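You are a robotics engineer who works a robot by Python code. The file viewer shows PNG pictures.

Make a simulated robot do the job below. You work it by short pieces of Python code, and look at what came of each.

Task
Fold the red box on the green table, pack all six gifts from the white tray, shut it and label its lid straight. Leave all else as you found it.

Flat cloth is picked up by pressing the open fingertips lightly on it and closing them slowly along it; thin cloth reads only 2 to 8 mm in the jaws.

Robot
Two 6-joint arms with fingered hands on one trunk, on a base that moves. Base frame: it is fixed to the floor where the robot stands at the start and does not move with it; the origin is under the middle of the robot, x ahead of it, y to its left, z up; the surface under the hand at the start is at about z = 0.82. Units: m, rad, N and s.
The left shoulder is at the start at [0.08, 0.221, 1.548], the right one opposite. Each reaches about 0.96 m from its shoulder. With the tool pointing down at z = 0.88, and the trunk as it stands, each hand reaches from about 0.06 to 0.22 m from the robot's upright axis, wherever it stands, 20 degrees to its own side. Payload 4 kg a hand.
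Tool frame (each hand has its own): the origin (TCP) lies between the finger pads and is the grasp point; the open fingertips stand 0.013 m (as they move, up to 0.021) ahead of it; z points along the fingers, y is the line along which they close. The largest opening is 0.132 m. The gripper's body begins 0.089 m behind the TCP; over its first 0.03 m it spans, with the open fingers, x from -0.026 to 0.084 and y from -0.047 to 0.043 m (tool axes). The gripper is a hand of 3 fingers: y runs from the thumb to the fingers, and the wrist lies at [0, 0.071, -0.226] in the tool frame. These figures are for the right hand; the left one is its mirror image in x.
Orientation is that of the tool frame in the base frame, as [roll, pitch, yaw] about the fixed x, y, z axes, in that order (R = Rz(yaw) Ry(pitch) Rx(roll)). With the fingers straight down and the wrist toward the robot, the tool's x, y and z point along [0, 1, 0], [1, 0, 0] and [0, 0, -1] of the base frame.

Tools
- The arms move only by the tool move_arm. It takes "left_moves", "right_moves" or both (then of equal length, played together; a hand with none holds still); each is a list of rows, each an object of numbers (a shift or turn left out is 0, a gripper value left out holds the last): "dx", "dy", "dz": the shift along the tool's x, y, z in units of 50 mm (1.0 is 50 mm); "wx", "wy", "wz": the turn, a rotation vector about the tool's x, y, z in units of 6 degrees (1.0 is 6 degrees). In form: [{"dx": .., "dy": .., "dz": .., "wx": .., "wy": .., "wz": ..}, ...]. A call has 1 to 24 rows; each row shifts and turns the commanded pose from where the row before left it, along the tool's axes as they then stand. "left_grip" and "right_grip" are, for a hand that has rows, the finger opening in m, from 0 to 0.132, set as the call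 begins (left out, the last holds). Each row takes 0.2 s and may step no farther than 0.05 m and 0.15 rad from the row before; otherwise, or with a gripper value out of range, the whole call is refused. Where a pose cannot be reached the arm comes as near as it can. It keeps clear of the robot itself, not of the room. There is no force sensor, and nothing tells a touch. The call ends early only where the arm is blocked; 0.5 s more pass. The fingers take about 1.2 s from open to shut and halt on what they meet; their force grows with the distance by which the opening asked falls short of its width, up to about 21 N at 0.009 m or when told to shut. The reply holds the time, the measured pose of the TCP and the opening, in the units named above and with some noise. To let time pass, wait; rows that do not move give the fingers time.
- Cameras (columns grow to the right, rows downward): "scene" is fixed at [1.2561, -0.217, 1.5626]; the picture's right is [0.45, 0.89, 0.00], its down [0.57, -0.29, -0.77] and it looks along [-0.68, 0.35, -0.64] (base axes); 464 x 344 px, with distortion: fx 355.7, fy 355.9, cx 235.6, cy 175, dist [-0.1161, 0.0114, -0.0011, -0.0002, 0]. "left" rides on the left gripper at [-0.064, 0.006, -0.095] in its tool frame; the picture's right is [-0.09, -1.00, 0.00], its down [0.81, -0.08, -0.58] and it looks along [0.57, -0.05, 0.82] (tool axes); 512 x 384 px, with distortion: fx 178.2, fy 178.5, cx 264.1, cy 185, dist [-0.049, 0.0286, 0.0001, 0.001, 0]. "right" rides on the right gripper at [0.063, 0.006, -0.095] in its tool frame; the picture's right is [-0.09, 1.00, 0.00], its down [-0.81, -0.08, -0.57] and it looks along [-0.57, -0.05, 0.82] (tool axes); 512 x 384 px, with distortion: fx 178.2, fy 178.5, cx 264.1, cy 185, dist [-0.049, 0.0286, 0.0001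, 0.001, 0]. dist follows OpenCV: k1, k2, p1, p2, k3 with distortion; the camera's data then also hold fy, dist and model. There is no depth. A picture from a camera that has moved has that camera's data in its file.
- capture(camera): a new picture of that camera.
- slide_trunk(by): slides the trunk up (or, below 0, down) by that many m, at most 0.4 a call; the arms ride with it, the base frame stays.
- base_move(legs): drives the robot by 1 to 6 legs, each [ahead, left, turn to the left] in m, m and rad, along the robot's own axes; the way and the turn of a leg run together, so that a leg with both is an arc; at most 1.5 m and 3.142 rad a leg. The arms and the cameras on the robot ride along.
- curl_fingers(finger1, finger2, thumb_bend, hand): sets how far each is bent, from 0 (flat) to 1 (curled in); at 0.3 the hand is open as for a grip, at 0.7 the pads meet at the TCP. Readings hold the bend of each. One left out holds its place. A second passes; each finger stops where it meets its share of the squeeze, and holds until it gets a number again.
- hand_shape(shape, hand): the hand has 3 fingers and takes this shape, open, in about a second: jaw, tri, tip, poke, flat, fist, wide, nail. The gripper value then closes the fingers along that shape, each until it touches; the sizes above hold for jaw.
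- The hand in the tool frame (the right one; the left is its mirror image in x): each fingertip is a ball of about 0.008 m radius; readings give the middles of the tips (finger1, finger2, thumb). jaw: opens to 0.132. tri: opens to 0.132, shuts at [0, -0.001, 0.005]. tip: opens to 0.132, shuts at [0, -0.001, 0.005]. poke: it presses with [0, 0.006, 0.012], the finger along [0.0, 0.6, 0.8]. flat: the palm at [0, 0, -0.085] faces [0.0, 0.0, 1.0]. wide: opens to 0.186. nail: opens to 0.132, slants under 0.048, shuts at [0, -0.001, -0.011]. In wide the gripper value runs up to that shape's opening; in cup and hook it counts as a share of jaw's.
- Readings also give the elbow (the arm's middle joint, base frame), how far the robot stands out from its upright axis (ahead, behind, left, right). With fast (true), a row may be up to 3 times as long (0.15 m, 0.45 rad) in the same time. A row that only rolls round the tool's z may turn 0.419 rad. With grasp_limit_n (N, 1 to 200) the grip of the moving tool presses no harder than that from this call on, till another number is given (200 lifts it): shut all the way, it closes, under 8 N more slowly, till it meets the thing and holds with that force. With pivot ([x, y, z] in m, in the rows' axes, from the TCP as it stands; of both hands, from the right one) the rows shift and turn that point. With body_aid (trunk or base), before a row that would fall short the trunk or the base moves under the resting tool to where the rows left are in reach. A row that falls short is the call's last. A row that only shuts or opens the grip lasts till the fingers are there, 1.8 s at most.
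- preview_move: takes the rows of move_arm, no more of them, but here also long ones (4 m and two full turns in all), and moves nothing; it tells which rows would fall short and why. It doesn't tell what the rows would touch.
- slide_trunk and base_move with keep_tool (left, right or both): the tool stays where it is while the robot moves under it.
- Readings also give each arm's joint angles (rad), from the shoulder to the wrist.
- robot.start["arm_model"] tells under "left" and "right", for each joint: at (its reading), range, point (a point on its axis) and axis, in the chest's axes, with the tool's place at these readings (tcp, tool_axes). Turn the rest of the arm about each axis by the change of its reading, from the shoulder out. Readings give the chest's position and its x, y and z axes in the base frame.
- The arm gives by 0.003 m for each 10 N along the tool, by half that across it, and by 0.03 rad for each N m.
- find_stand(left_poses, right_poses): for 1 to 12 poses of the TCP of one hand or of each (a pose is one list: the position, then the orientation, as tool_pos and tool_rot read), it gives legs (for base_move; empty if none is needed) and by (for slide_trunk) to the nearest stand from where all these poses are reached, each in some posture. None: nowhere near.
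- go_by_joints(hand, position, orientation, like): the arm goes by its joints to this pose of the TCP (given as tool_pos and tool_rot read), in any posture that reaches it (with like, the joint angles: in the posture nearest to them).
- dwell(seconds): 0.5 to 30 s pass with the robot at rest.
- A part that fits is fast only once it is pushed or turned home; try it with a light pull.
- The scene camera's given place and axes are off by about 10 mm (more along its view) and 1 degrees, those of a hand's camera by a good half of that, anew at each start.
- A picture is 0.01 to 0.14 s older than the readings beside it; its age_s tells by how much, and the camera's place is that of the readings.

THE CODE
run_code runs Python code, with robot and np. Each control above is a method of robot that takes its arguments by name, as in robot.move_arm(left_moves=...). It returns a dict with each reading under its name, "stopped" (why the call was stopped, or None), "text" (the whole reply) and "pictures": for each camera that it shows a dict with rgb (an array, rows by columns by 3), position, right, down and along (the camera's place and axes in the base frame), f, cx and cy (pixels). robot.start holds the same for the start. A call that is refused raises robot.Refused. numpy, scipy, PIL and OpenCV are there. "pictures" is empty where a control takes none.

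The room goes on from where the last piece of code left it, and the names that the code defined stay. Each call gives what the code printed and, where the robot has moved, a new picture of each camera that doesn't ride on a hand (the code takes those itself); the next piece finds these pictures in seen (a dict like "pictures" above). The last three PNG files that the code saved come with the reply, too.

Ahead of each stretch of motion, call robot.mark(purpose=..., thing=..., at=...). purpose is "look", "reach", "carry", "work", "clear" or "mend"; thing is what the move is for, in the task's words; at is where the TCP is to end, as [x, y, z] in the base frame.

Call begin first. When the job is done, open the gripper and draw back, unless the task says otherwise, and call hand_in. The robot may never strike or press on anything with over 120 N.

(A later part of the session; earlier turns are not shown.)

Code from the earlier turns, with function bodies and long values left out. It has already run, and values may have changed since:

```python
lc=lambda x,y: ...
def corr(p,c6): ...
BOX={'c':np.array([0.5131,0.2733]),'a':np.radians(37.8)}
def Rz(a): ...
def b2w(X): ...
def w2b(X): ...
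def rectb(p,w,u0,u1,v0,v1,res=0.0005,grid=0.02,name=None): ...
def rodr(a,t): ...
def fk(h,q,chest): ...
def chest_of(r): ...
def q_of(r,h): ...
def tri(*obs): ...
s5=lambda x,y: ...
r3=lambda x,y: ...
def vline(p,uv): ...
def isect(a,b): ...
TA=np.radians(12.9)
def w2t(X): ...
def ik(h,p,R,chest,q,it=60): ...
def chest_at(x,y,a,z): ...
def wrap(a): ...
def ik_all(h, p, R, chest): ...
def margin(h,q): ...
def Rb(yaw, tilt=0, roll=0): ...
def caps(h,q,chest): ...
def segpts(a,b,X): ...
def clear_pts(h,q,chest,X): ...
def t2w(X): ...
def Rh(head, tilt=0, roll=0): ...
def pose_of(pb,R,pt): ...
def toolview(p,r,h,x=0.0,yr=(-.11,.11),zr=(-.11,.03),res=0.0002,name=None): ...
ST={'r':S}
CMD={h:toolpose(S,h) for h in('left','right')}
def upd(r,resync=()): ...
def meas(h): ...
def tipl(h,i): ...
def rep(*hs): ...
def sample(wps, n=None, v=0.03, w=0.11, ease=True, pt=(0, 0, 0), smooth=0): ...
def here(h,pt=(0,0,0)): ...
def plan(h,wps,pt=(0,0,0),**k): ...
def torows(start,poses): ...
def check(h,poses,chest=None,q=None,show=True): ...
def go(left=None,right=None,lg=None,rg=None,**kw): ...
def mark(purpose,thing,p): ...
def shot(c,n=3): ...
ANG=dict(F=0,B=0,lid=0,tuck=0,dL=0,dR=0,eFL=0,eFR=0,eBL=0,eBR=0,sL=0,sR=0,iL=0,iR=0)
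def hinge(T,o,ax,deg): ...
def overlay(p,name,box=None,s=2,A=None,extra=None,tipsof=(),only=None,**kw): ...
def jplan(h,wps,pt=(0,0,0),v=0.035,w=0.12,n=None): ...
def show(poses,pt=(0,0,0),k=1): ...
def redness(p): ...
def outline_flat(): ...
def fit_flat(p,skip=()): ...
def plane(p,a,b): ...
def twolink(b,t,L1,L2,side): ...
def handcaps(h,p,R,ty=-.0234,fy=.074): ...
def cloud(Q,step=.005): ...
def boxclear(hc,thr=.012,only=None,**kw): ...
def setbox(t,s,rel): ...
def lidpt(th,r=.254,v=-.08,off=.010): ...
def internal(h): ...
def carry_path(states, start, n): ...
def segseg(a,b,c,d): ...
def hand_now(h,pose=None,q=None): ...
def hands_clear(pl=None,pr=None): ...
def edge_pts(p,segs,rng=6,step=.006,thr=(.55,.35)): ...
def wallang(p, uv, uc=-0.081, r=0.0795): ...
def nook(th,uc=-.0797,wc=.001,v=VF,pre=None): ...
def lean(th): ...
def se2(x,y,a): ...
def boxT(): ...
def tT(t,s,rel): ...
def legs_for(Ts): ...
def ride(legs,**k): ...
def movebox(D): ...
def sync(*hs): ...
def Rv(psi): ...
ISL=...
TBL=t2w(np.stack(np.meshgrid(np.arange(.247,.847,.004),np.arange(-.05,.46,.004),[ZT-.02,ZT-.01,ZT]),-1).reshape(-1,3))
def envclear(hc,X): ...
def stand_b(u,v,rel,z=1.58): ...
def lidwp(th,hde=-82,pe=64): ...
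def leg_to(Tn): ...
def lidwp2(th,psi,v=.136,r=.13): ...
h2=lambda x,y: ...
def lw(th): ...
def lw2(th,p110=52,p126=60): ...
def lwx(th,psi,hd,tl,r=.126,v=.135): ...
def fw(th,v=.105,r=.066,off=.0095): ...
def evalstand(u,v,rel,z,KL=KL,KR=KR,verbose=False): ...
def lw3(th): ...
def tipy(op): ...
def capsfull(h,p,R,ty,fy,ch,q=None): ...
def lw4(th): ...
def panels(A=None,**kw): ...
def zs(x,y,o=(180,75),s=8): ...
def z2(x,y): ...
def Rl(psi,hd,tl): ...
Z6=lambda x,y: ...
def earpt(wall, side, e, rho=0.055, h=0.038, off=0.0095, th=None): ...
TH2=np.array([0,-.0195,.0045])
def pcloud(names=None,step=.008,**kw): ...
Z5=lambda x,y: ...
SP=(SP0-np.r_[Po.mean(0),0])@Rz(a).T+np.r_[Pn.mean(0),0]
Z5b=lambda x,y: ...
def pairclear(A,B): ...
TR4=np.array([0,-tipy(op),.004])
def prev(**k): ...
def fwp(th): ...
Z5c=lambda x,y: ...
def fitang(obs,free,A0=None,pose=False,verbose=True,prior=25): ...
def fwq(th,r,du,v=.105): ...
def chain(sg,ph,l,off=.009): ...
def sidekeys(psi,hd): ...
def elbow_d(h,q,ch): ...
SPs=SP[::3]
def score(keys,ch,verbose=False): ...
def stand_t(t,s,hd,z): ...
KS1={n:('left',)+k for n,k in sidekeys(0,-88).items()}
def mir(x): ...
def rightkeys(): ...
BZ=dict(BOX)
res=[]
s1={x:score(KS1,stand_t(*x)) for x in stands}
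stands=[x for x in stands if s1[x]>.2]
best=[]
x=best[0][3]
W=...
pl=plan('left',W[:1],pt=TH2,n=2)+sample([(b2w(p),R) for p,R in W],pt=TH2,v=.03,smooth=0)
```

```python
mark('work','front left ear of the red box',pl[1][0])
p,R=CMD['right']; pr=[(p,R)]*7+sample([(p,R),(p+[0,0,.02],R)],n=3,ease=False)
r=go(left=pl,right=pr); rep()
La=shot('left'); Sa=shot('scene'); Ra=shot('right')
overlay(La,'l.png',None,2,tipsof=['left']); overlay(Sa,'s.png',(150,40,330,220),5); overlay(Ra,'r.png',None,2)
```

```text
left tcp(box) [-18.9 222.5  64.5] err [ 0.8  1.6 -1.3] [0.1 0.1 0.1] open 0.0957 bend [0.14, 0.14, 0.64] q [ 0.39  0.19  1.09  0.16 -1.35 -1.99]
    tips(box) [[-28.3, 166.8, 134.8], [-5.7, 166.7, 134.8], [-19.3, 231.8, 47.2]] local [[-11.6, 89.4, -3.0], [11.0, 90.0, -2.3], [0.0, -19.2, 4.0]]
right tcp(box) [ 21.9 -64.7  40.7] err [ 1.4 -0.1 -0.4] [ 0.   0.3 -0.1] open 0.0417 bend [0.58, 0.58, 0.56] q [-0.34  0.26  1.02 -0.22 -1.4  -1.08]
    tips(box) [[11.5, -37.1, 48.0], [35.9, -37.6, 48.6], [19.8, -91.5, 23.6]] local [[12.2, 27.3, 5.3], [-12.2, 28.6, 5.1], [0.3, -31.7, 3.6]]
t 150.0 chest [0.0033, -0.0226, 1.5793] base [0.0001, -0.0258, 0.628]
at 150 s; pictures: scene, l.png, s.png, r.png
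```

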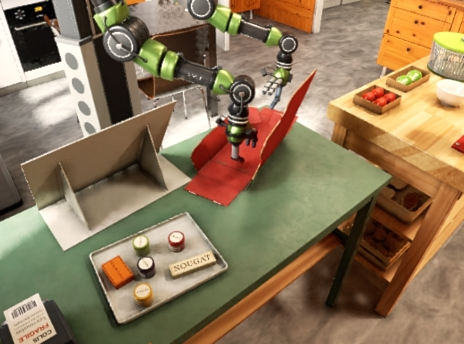

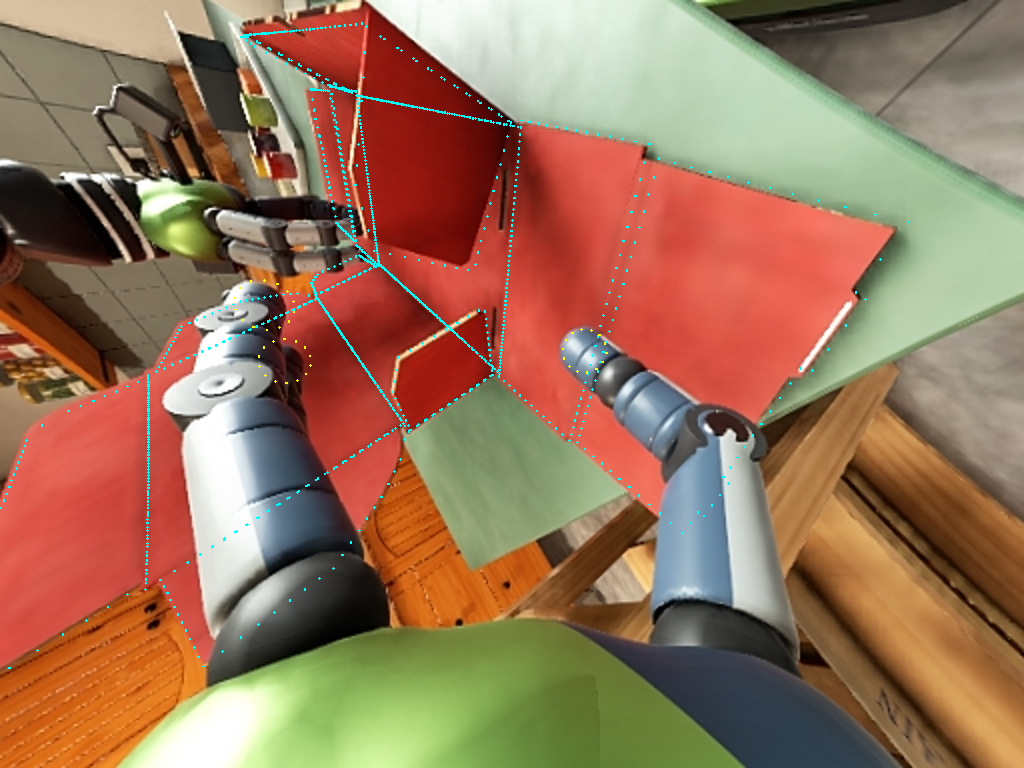

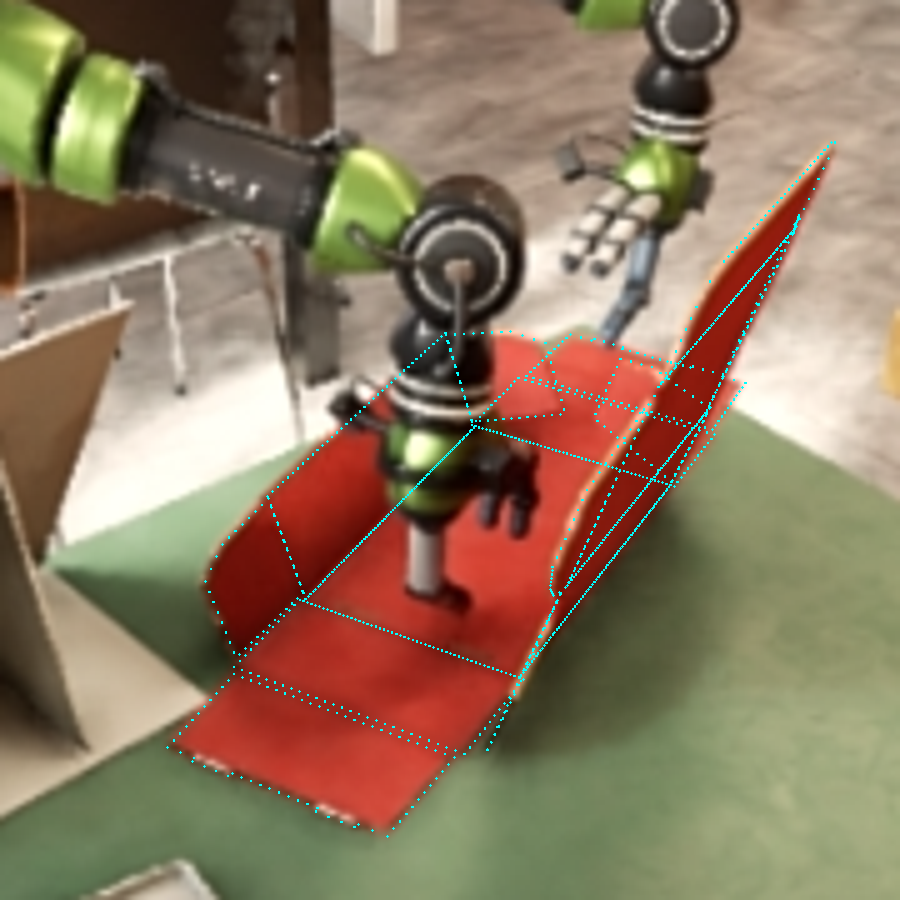

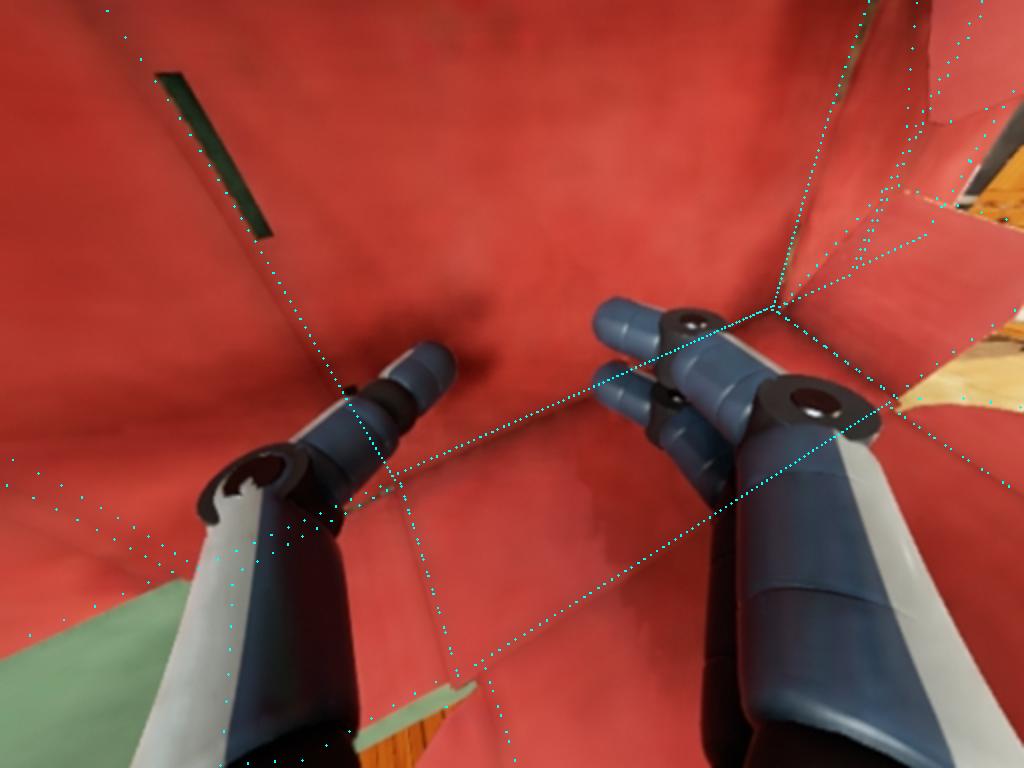

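```python
obs=[(La,'eFL',5,z2(368,5)),(La,'eFL',4,z2(352,172)),(La,'eFL',3,z2(368,240)),(La,'eFL',2,z2(463,265)),(La,'iL',1,z2(893,230)),(La,'sL',1,z2(643,146)),(La,'eBL',3,z2(398,358)),(La,'eBL',2,z2(479,311)),(La,'eBL',4,z2(391,393)),(La,'base',2,z2(498,373)),(La,'lid',2,z2(146,585)),
 (Sa,'iR',1,Z5c(171,744)),(Sa,'iR',10,Z5c(388,833)),(Sa,'tuck',5,Z5c(832,147))]
A3=fitang(obs,['F','eFL','B','lid','eBL'],dict(ANG,F=68),pose=True); ANG.update(A3)
X=t2w([-.045,.18,0]); leg=leg_to(se2(X[0],X[1],TA+np.radians(-4))); print(leg)
mark('reach','left side flap of the red box',pose_of((.048,.31,-.012),Rh(-88,50),TH2)[0])
D=ride([leg],keep_tool='both'); print(ST['r']['stopped']); rep()
for h in('left','right'): CMD[h]=meas(h)
sync(); rep()
```

```text
{'F': (66.5, 0.5), 'eFL': (79.7, 1.6), 'B': (72.5, 0.7), 'lid': (1.3, 1.1), 'eBL': (75.8, 1.0)} pose [ 0.3 -0.3 -0.4] 
 res [1.5 1.6 0.4 1.6 0.9 0.9 0.3 0.3 0.5 0.5 0.5 1.1 1.  1.6] cam [-0.4 -2.   0.   0.4  2.  -1. ]
box t,s,rel [0.4333 0.1962] 20.96
[-0.0048, 0.2108, -0.4727]
None
left tcp(box) [-21.9 220.4  64. ] err [-0.4 -0.6 -1.8] [0.2 0.3 0.4] open 0.0957 bend [0.14, 0.14, 0.64] q [ 0.54 -0.26  1.58  0.18 -1.33 -1.67]
    tips(box) [[-30.5, 164.5, 134.2], [-7.8, 164.7, 134.1], [-22.5, 229.7, 46.8]] local [[-11.6, 89.4, -3.0], [11.0, 90.0, -2.3], [0.0, -19.2, 4.0]]
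right tcp(box) [ 21.1 -64.6  40.1] err [ 0.3 -0.4 -1. ] [0.2 0.3 0.2] open 0.0391 bend [0.58, 0.58, 0.58] q [-0.39  0.41  0.8  -0.26 -1.23 -1.47]
    tips(box) [[10.3, -37.1, 47.4], [34.7, -37.3, 48.1], [19.6, -88.7, 23.3]] local [[12.2, 27.3, 5.3], [-12.2, 28.6, 5.1], [0.1, -29.1, 4.4]]
t 154.8 chest [-0.0795, 0.1638, 1.5796] base [-0.0832, 0.1652, 0.161]
left tcp(box) [-21.9 220.4  64. ] err [ 0.5 -0.3 -1.3] [0. 0. 0.] open 0.0957 bend [0.14, 0.14, 0.64] q [ 0.54 -0.26  1.58  0.18 -1.33 -1.67]
    tips(box) [[-30.5, 164.5, 134.2], [-7.8, 164.7, 134.1], [-22.5, 229.7, 46.8]] local [[-11.6, 89.4, -3.0], [11.0, 90.0, -2.3], [0.0, -19.2, 4.0]]
right tcp(box) [ 21.1 -64.6  40.1] err [-0.2  0.7 -1.8] [0. 0. 0.] open 0.0391 bend [0.58, 0.58, 0.58] q [-0.39  0.41  0.8  -0.26 -1.23 -1.47]
    tips(box) [[10.3, -37.1, 47.4], [34.7, -37.3, 48.1], [19.6, -88.7, 23.3]] local [[12.2, 27.3, 5.3], [-12.2, 28.6, 5.1], [0.1, -29.1, 4.4]]
t 154.8 chest [-0.0795, 0.1638, 1.5796] base [-0.0832, 0.1652, 0.161]
at 155 s; pictures: scene
```

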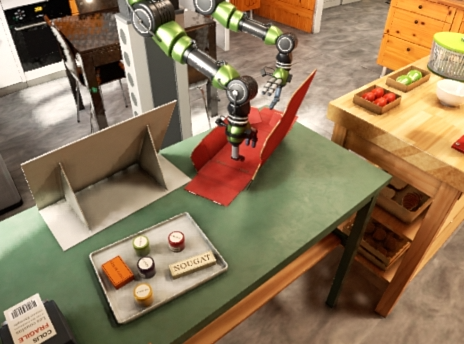

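```python
La=shot('left'); overlay(La,'l.png',None,2,tipsof=['left'])
Rs_=lambda tl:Rh(-92,tl)
pl1=plan('left',[((.015,.285,.042),Rs_(50)),((.046,.315,.014),Rs_(50)),((.049,.311,-.011),Rs_(50)),((.049,.295,-.014),Rs_(50)),((.049,.278,-.013),Rs_(50))],pt=TH2,v=.022)
P1=[(-1.5,0,.0675,50),(15,3,.066,50),(30,8,.064,50),(45,15,.062,50),(60,25,.06,50),(74,40,.058,49),(85,58,.055,48),(92,78,.053,46),(95,98,.052,44)]
pl2=sample([(b2w((.049-.0002*max(sg,0),*chain(sg,ph,l))),Rs_(tl)) for sg,ph,l,tl in P1],pt=TH2,v=.028)
pr=plan('right',[((.022,-.088,.006),CMD['right'][1])],pt=TR4,n=3)
show(pl1,TH2); show(pl2,TH2); check('left',pl1+pl2); prev(left=(pl1+pl2)[:24],right=pr); hands_clear(pl1+pl2,pr)
print([envclear(hand_now('left',x),TBL)[0] for x in pl1+pl2[:3]],[envclear(hand_now('left',x),ISL)[0] for x in pl1[-3:]])
ch=chest_of(ST['r'])
for sg,ph,l,tl in P1:
    x=chain(sg,ph,l); p,R=pose_of((.049-.0002*max(sg,0),*x),Rs_(tl),TH2); hc,q=capsfull('left',p,R,-.0195,.09,ch)
    print(sg,ph,np.round(x*1000),[c for c in boxclear(hc,sL=sg,iL=ph,eFL=88,eBL=88)])
```

```text
[[-18, 237, 47], [-8, 252, 45], [4, 269, 44], [16, 286, 42], [28, 298, 30], [40, 310, 19], [47, 313, 3], [49, 305, -12], [49, 287, -14], [49, 278, -13]]
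[[48, 277, 0], [47, 274, 23], [45, 267, 48], [43, 257, 72], [42, 240, 93], [40, 222, 113], [38, 198, 125], [37, 174, 136], [35, 147, 139], [34, 121, 137], [32, 96, 128], [31, 75, 111], [30, 64, 93], [30, 60, 81]]
left 24 rows: ik err 0.0000 margin 0.43 max step 0.12 stand clear 0.326 (row 23) min|q6| 1.16 end q [-0.04 -0.03  1.49  0.07 -1.43 -1.14]
every row is in reach
left 
hands clear (0.04, 21, 'f1b', 'wrist')
[0.038, 0.037, 0.035, 0.034, 0.031, 0.037, 0.039, 0.031, 0.015, 0.006, 0.005, 0.016, 0.039] [0.106, 0.1, 0.096]
-1.5 0 [278. -12.] [('th2', 'iL', -2)]
15 3 [273.  35.] [('th2', 'iL', 0)]
30 8 [255.  77.] [('th2', 'iL', 0)]
45 15 [224. 111.] [('th2', 'iL', 0)]
60 25 [180. 135.] [('th2', 'iL', 0)]
74 40 [131. 140.] [('th2', 'iL', 1)]
85 58 [ 91. 126.] [('th2', 'iL', 0)]
92 78 [ 67. 103.] [('th2', 'iL', 0)]
95 98 [60. 81.] [('th1', 'eBL', 5), ('th2', 'eBL', 8), ('th1', 'sL', 2), ('th2', 'sL', 5), ('th1', 'iL', -3), ('th2', 'iL', 0)]
at 155 s; pictures: scene, l.png
```

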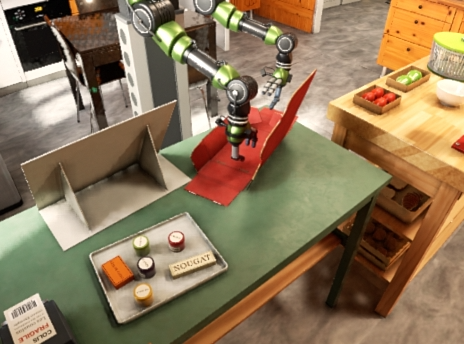

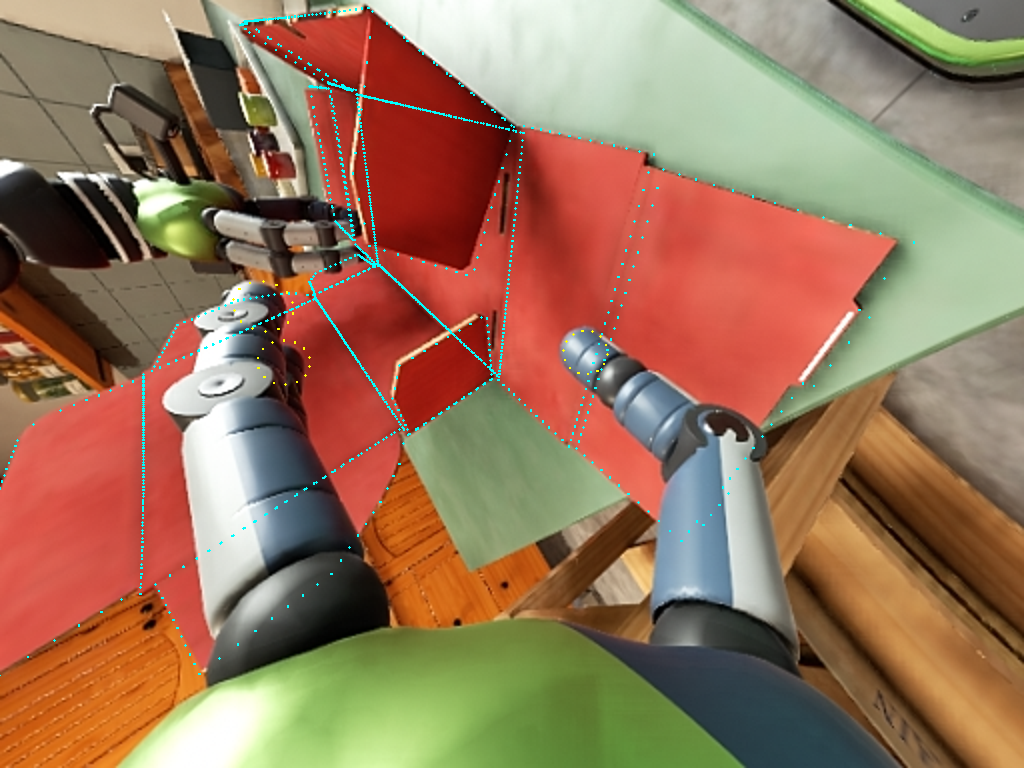

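```python
mark('reach','left side flap of the red box',pl1[-1][0])
r=go(left=pl1,right=pr); rep()
La=shot('left'); overlay(La,'l0.png',None,2,tipsof=['left'])
mark('work','left side flap of the red box',pl2[-1][0])
r=go(left=pl2[:9]); rep('left')
La=shot('left'); Sa=shot('scene'); Ra=shot('right'); kw=dict(sL=70,iL=35)
overlay(La,'l.png',None,2,tipsof=['left'],**kw); overlay(Ra,'r.png',None,2,**kw)
```

```text
left tcp(box) [ 50.3 266.4   4.6] err [ 1.6 -2.6 -0.2] [-0.1  0.   0.2] open 0.0957 bend [0.14, 0.14, 0.64] q [ 0.64  0.06  1.05  0.18 -1.16 -1.89]
    tips(box) [[37.0, 211.7, 75.1], [59.5, 210.1, 75.1], [50.8, 275.8, -12.8]] local [[-11.6, 89.4, -3.0], [11.0, 90.0, -2.3], [0.2, -19.4, 3.9]]
right tcp(box) [ 23.7 -63.5  29.6] err [0.4 0.7 7.4] [-0.7  0.2 -0.2] open 0.0378 bend [0.58, 0.58, 0.59] q [-0.4   0.48  0.65 -0.28 -1.15 -1.43]
    tips(box) [[13.1, -35.9, 36.6], [37.5, -36.2, 37.2], [22.4, -85.7, 14.5]] local [[12.2, 27.3, 5.3], [-12.2, 28.6, 5.1], [0.0, -26.6, 4.1]]
t 158.2 chest [-0.0844, 0.1626, 1.5793] base [-0.0833, 0.1651, 0.161]
left tcp(box) [ 33.7 135.6 156.3] err [-1.1 -2.2 -0. ] [-0.3 -0.1  0.1] open 0.0958 bend [0.14, 0.14, 0.64] q [ 0.25 -0.13  1.73  0.16 -1.58 -1.42]
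    tips(box) [[20.2, 80.4, 226.3], [42.7, 78.7, 226.3], [34.3, 145.2, 139.0]] local [[-11.6, 89.4, -3.0], [11.0, 90.0, -2.3], [0.2, -19.4, 3.9]]
t 161.5 chest [-0.0848, 0.1628, 1.5793] base [-0.0832, 0.1651, 0.161]
at 162 s; pictures: scene, l0.png, l.png, r.png
```

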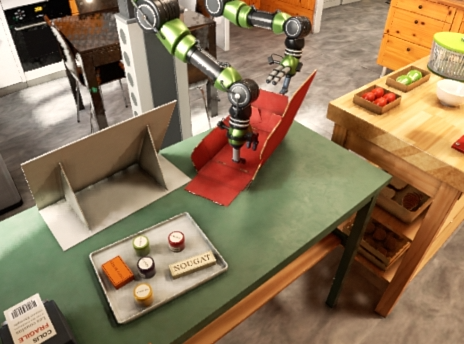

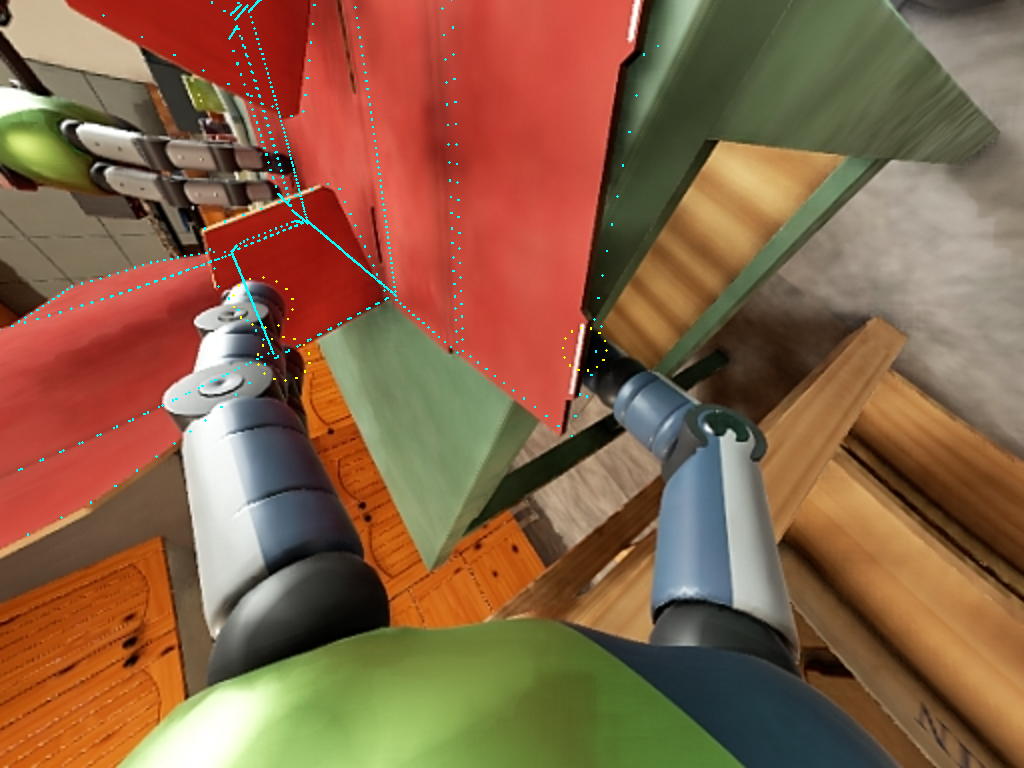

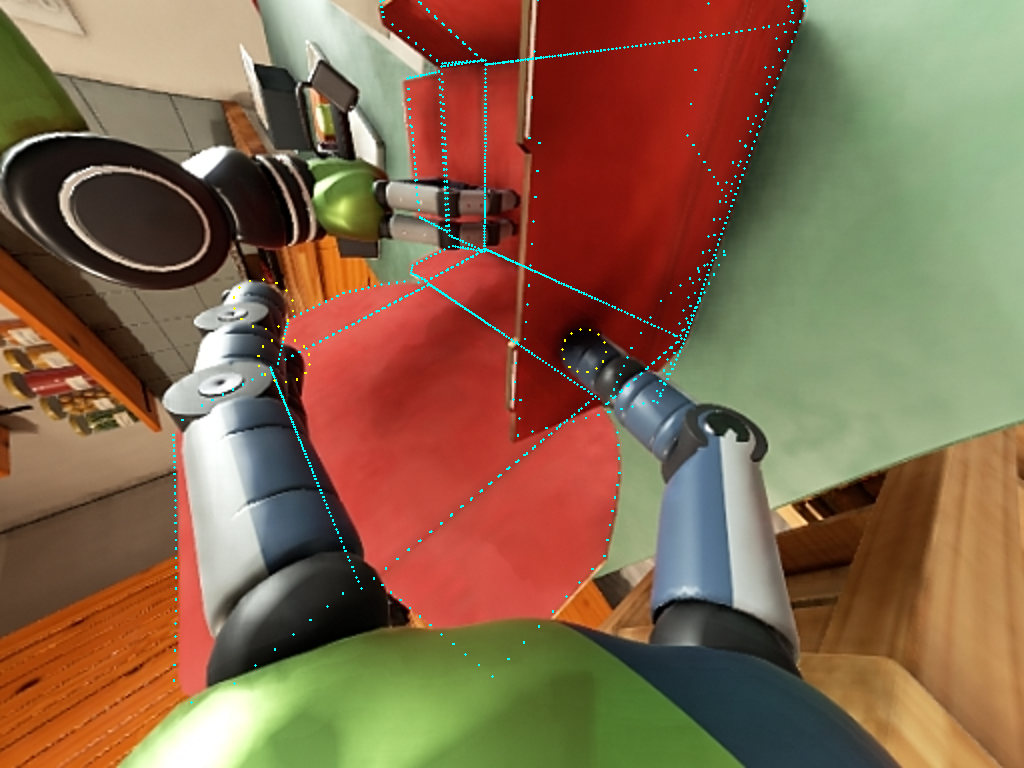

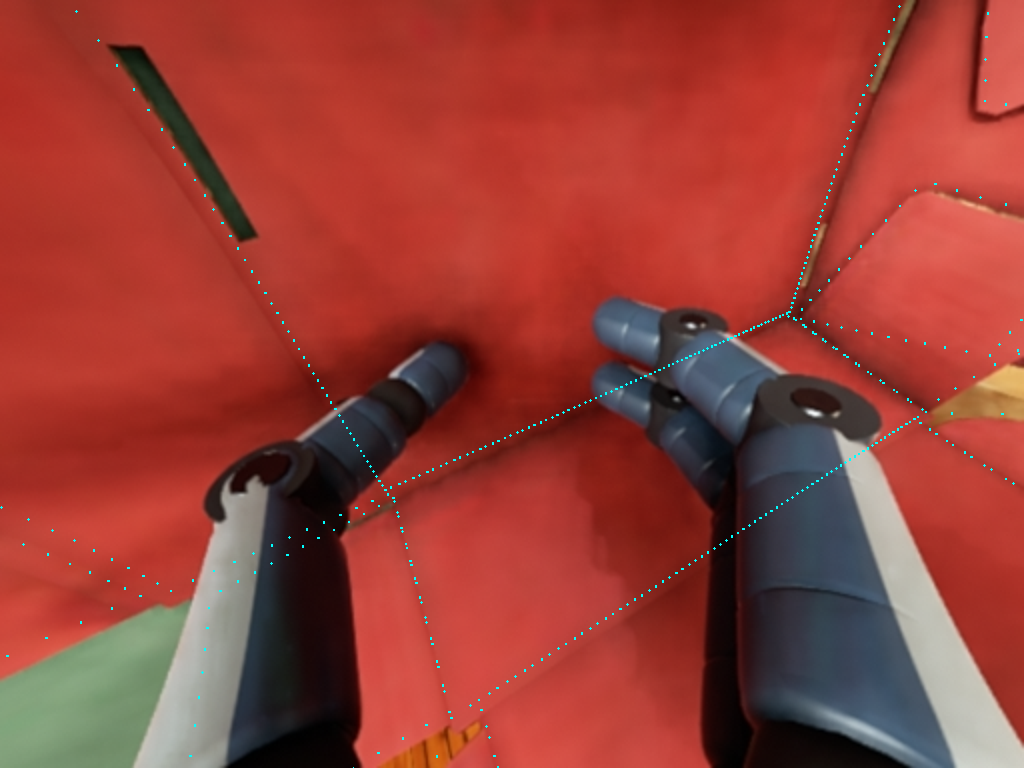

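```python
r=go(left=pl2[9:12]); rep()
La=shot('left'); Sa=shot('scene'); Ra=shot('right'); kw=dict(sL=90,iL=70,eFL=88,eBL=88)
overlay(La,'l.png',None,2,tipsof=['left'],**kw); overlay(Ra,'r.png',None,2,**kw); overlay(Sa,'s.png',(200,60,320,180),7,**kw)
```

```text
left tcp(box) [ 28.2  63.7 129.5] err [-2.6 -1.5  0.7] [ 0.1 -0.1 -0.1] open 0.0953 bend [0.14, 0.14, 0.64] q [ 0.02 -0.07  1.62  0.1  -1.5  -1.2 ]
    tips(box) [[14.2, 4.9, 196.4], [36.8, 3.2, 196.4], [29.5, 73.9, 113.5]] local [[-11.6, 89.4, -3.0], [11.0, 90.0, -2.3], [0.9, -18.6, 3.6]]
right tcp(box) [ 23.4 -63.5  31. ] err [0.  0.7 8.8] [-0.7 -0.  -0.3] open 0.0398 bend [0.58, 0.58, 0.58] q [-0.4   0.48  0.65 -0.27 -1.16 -1.43]
    tips(box) [[12.8, -35.9, 38.0], [37.2, -36.2, 38.6], [21.2, -88.1, 14.4]] local [[12.2, 27.3, 5.3], [-12.2, 28.6, 5.1], [0.7, -29.5, 4.4]]
t 162.7 chest [-0.0857, 0.1622, 1.5796] base [-0.0832, 0.1651, 0.161]
at 163 s; pictures: scene, l.png, r.png, s.png
```

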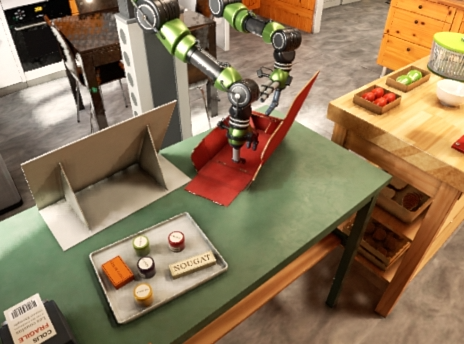

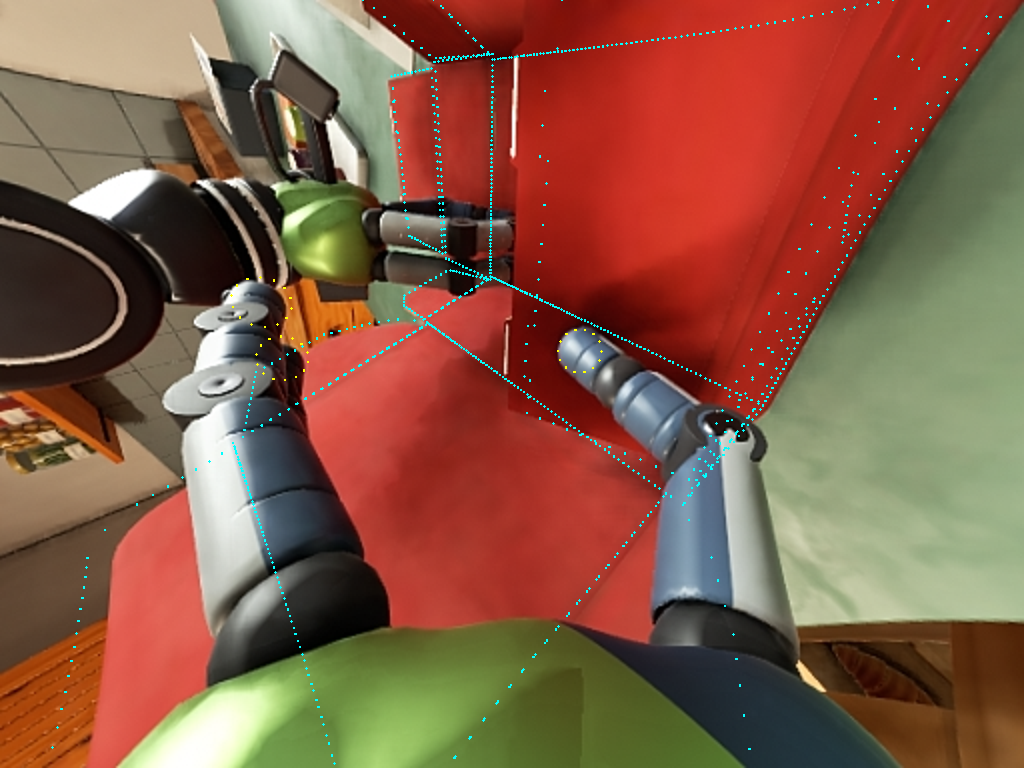

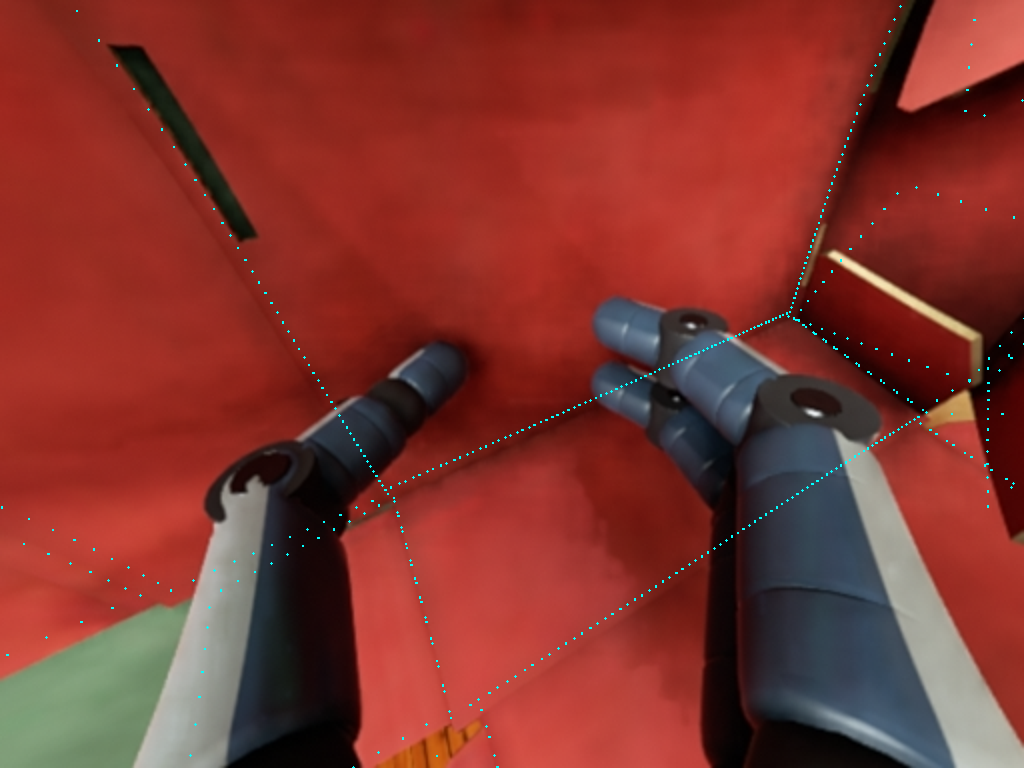

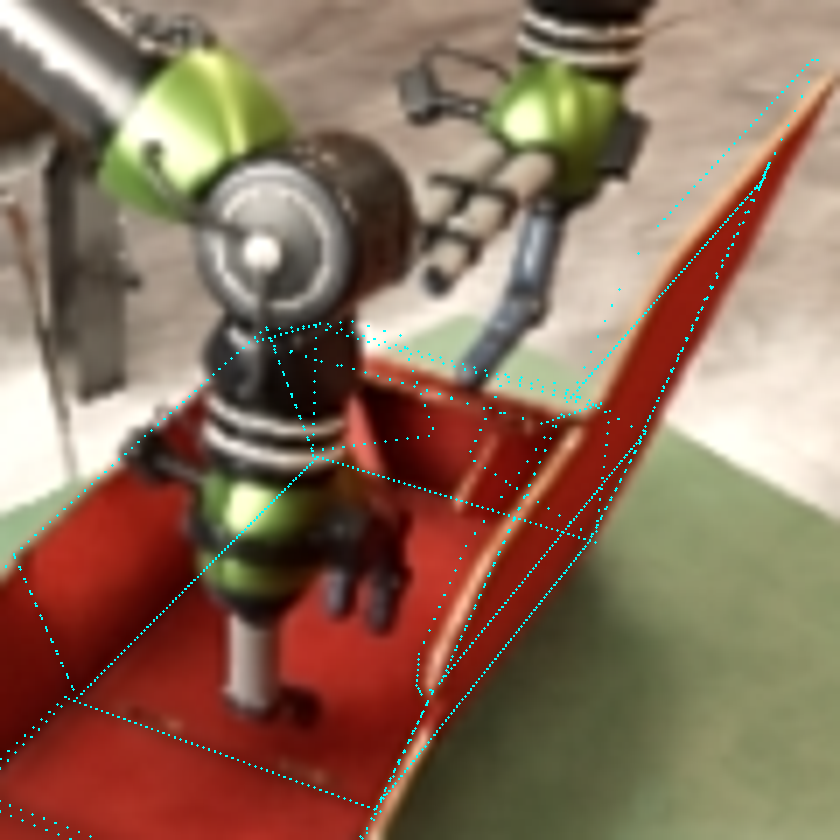

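```python
obs=[(Ra,'eBL',2,z2(829,254)),(Ra,'eBL',3,z2(978,337)),(Ra,'eBL',4,z2(976,385)),(Ra,'eFL',2,z2(912,112)),(Ra,'eFL',1,z2(897,106)),(Ra,'iL',10,z2(1013,541)),(Ra,'B',2,z2(925,425)),(Ra,'base',2,z2(793,315)),
 (La,'iL',10,z2(510,405)),(La,'iL',7,z2(506,321)),(La,'iL',8,z2(506,372)),(La,'iL',4,z2(513,155)),(La,'iL',3,z2(516,57)),(La,'iR',1,z2(391,78)),(La,'eFR',3,z2(363,6))]
A3=fitang(obs,['F','eFL','B','eBL','sL','iL'],dict(ANG,sL=95,iL=65,eFL=115,eBL=125))
overlay(La,'l.png',None,2,tipsof=['left'],A=A3); overlay(Ra,'r.png',(332,0,512,290),4,A=A3); overlay(Sa,'s.png',(200,60,320,180),7,A=A3)
```

```text
{'F': (67.4, 0.9), 'eFL': (118.7, 1.4), 'B': (70.1, 0.5), 'eBL': (124.6, 0.7), 'sL': (96.8, 1.0), 'iL': (58.9, 1.4)} pose [ 0.  -0.1  0. ] 
 res [0.8 1.  0.6 0.5 0.4 0.2 2.2 0.3 0.8 0.3 0.5 0.6 0.3 0.5 1.3] cam [ 0.3 -0.5  2.3  0.7 -2.1 -1.3]
at 163 s; pictures: l.png, r.png, s.png
```

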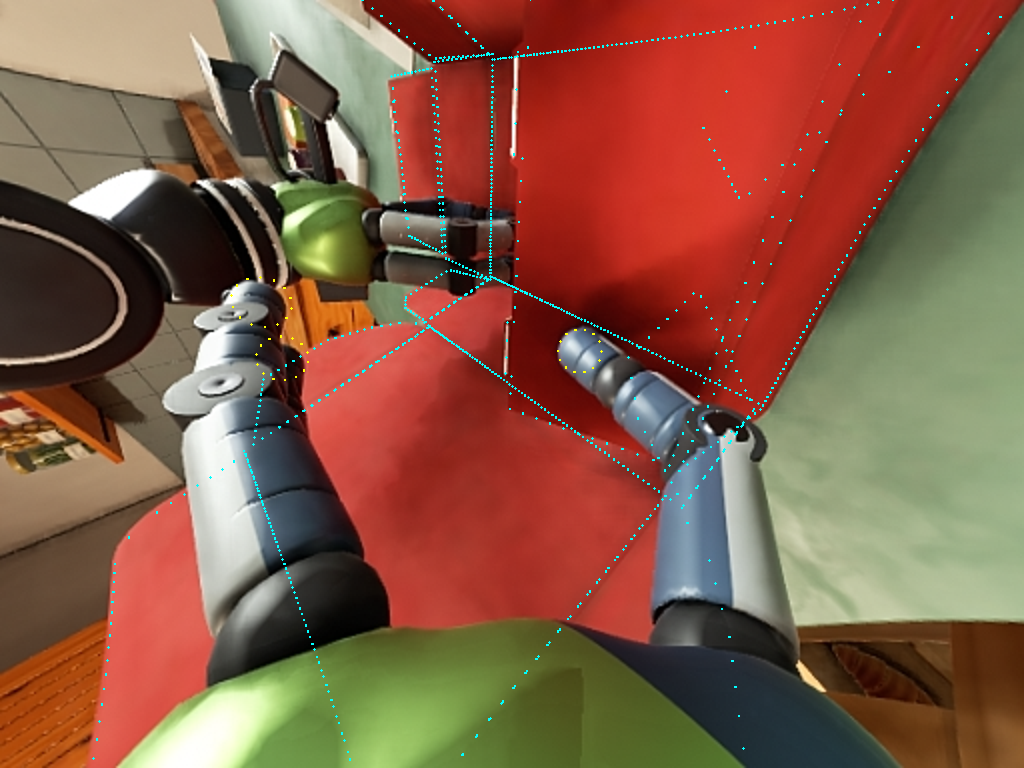

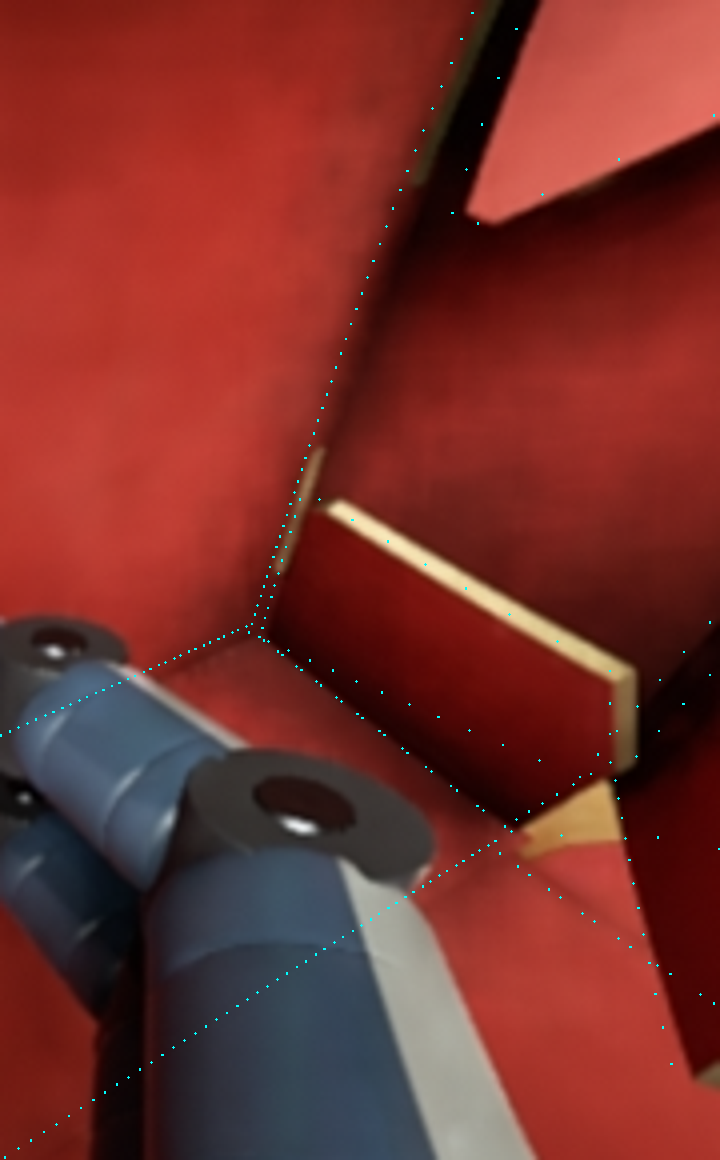

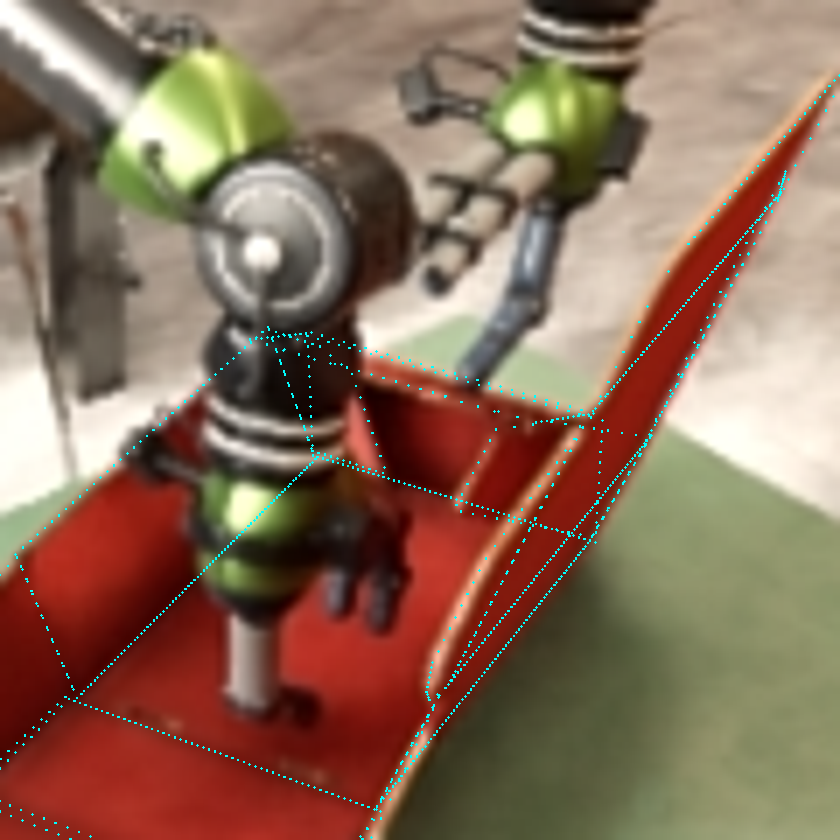

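```python
W=[((.03,*chain(88,72,.045)),Rs_(44)),((.03,*chain(87,88,.043)),Rs_(40)),((.03,*chain(86,104,.041)),Rs_(36))]
pl=plan('left',W,pt=TH2,v=.012); show(pl,TH2); check('left',pl); prev(left=pl); hands_clear(pl=pl)
mark('work','left inner wall of the red box',pl[-1][0])
r=go(left=pl); rep()
La=shot('left'); Sa=shot('scene'); Ra=shot('right'); kw=dict(sL=87,iL=102,eFL=92,eBL=92,F=78,B=80)
overlay(La,'l.png',None,2,tipsof=['left'],**kw); overlay(Ra,'r.png',(332,0,512,290),4,**kw); overlay(Sa,'s.png',(180,50,330,200),6,**kw)
```

```text
[[31, 79, 111], [30, 84, 107], [30, 83, 98], [30, 83, 91], [30, 84, 86]]
left 5 rows: ik err 0.0000 margin 0.47 max step 0.05 stand clear 0.319 (row 4) min|q6| 1.51 end q [-0.06 -0.02  1.52 -0.06 -1.54 -1.11]
every row is in reach
left 
hands clear (0.045, 4, 'f1b', 'f0a')
left tcp(box) [ 31.3  68.8 107.5] err [ 1.8 -1.7  5.9] [-0.3 -0.2 -0.1] open 0.0844 bend [0.14, 0.14, 0.67] q [-0.06 -0.03  1.55 -0.06 -1.55 -1.11]
    tips(box) [[16.9, -1.0, 162.7], [39.5, -2.7, 162.6], [31.8, 75.0, 102.7]] local [[-11.6, 89.4, -3.0], [11.0, 90.0, -2.3], [0.2, -7.8, 0.2]]
right tcp(box) [ 23.3 -63.7  31.1] err [0.  0.5 8.9] [-0.6 -0.1 -0.2] open 0.0396 bend [0.58, 0.58, 0.58] q [-0.4   0.48  0.65 -0.27 -1.15 -1.43]
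    tips(box) [[12.7, -36.1, 38.1], [37.1, -36.4, 38.8], [21.2, -88.3, 14.4]] local [[12.2, 27.3, 5.3], [-12.2, 28.6, 5.1], [0.7, -29.5, 4.4]]
t 164.2 chest [-0.0862, 0.1618, 1.5795] base [-0.0832, 0.1651, 0.161]
at 164 s; pictures: scene, l.png, r.png, s.png
```

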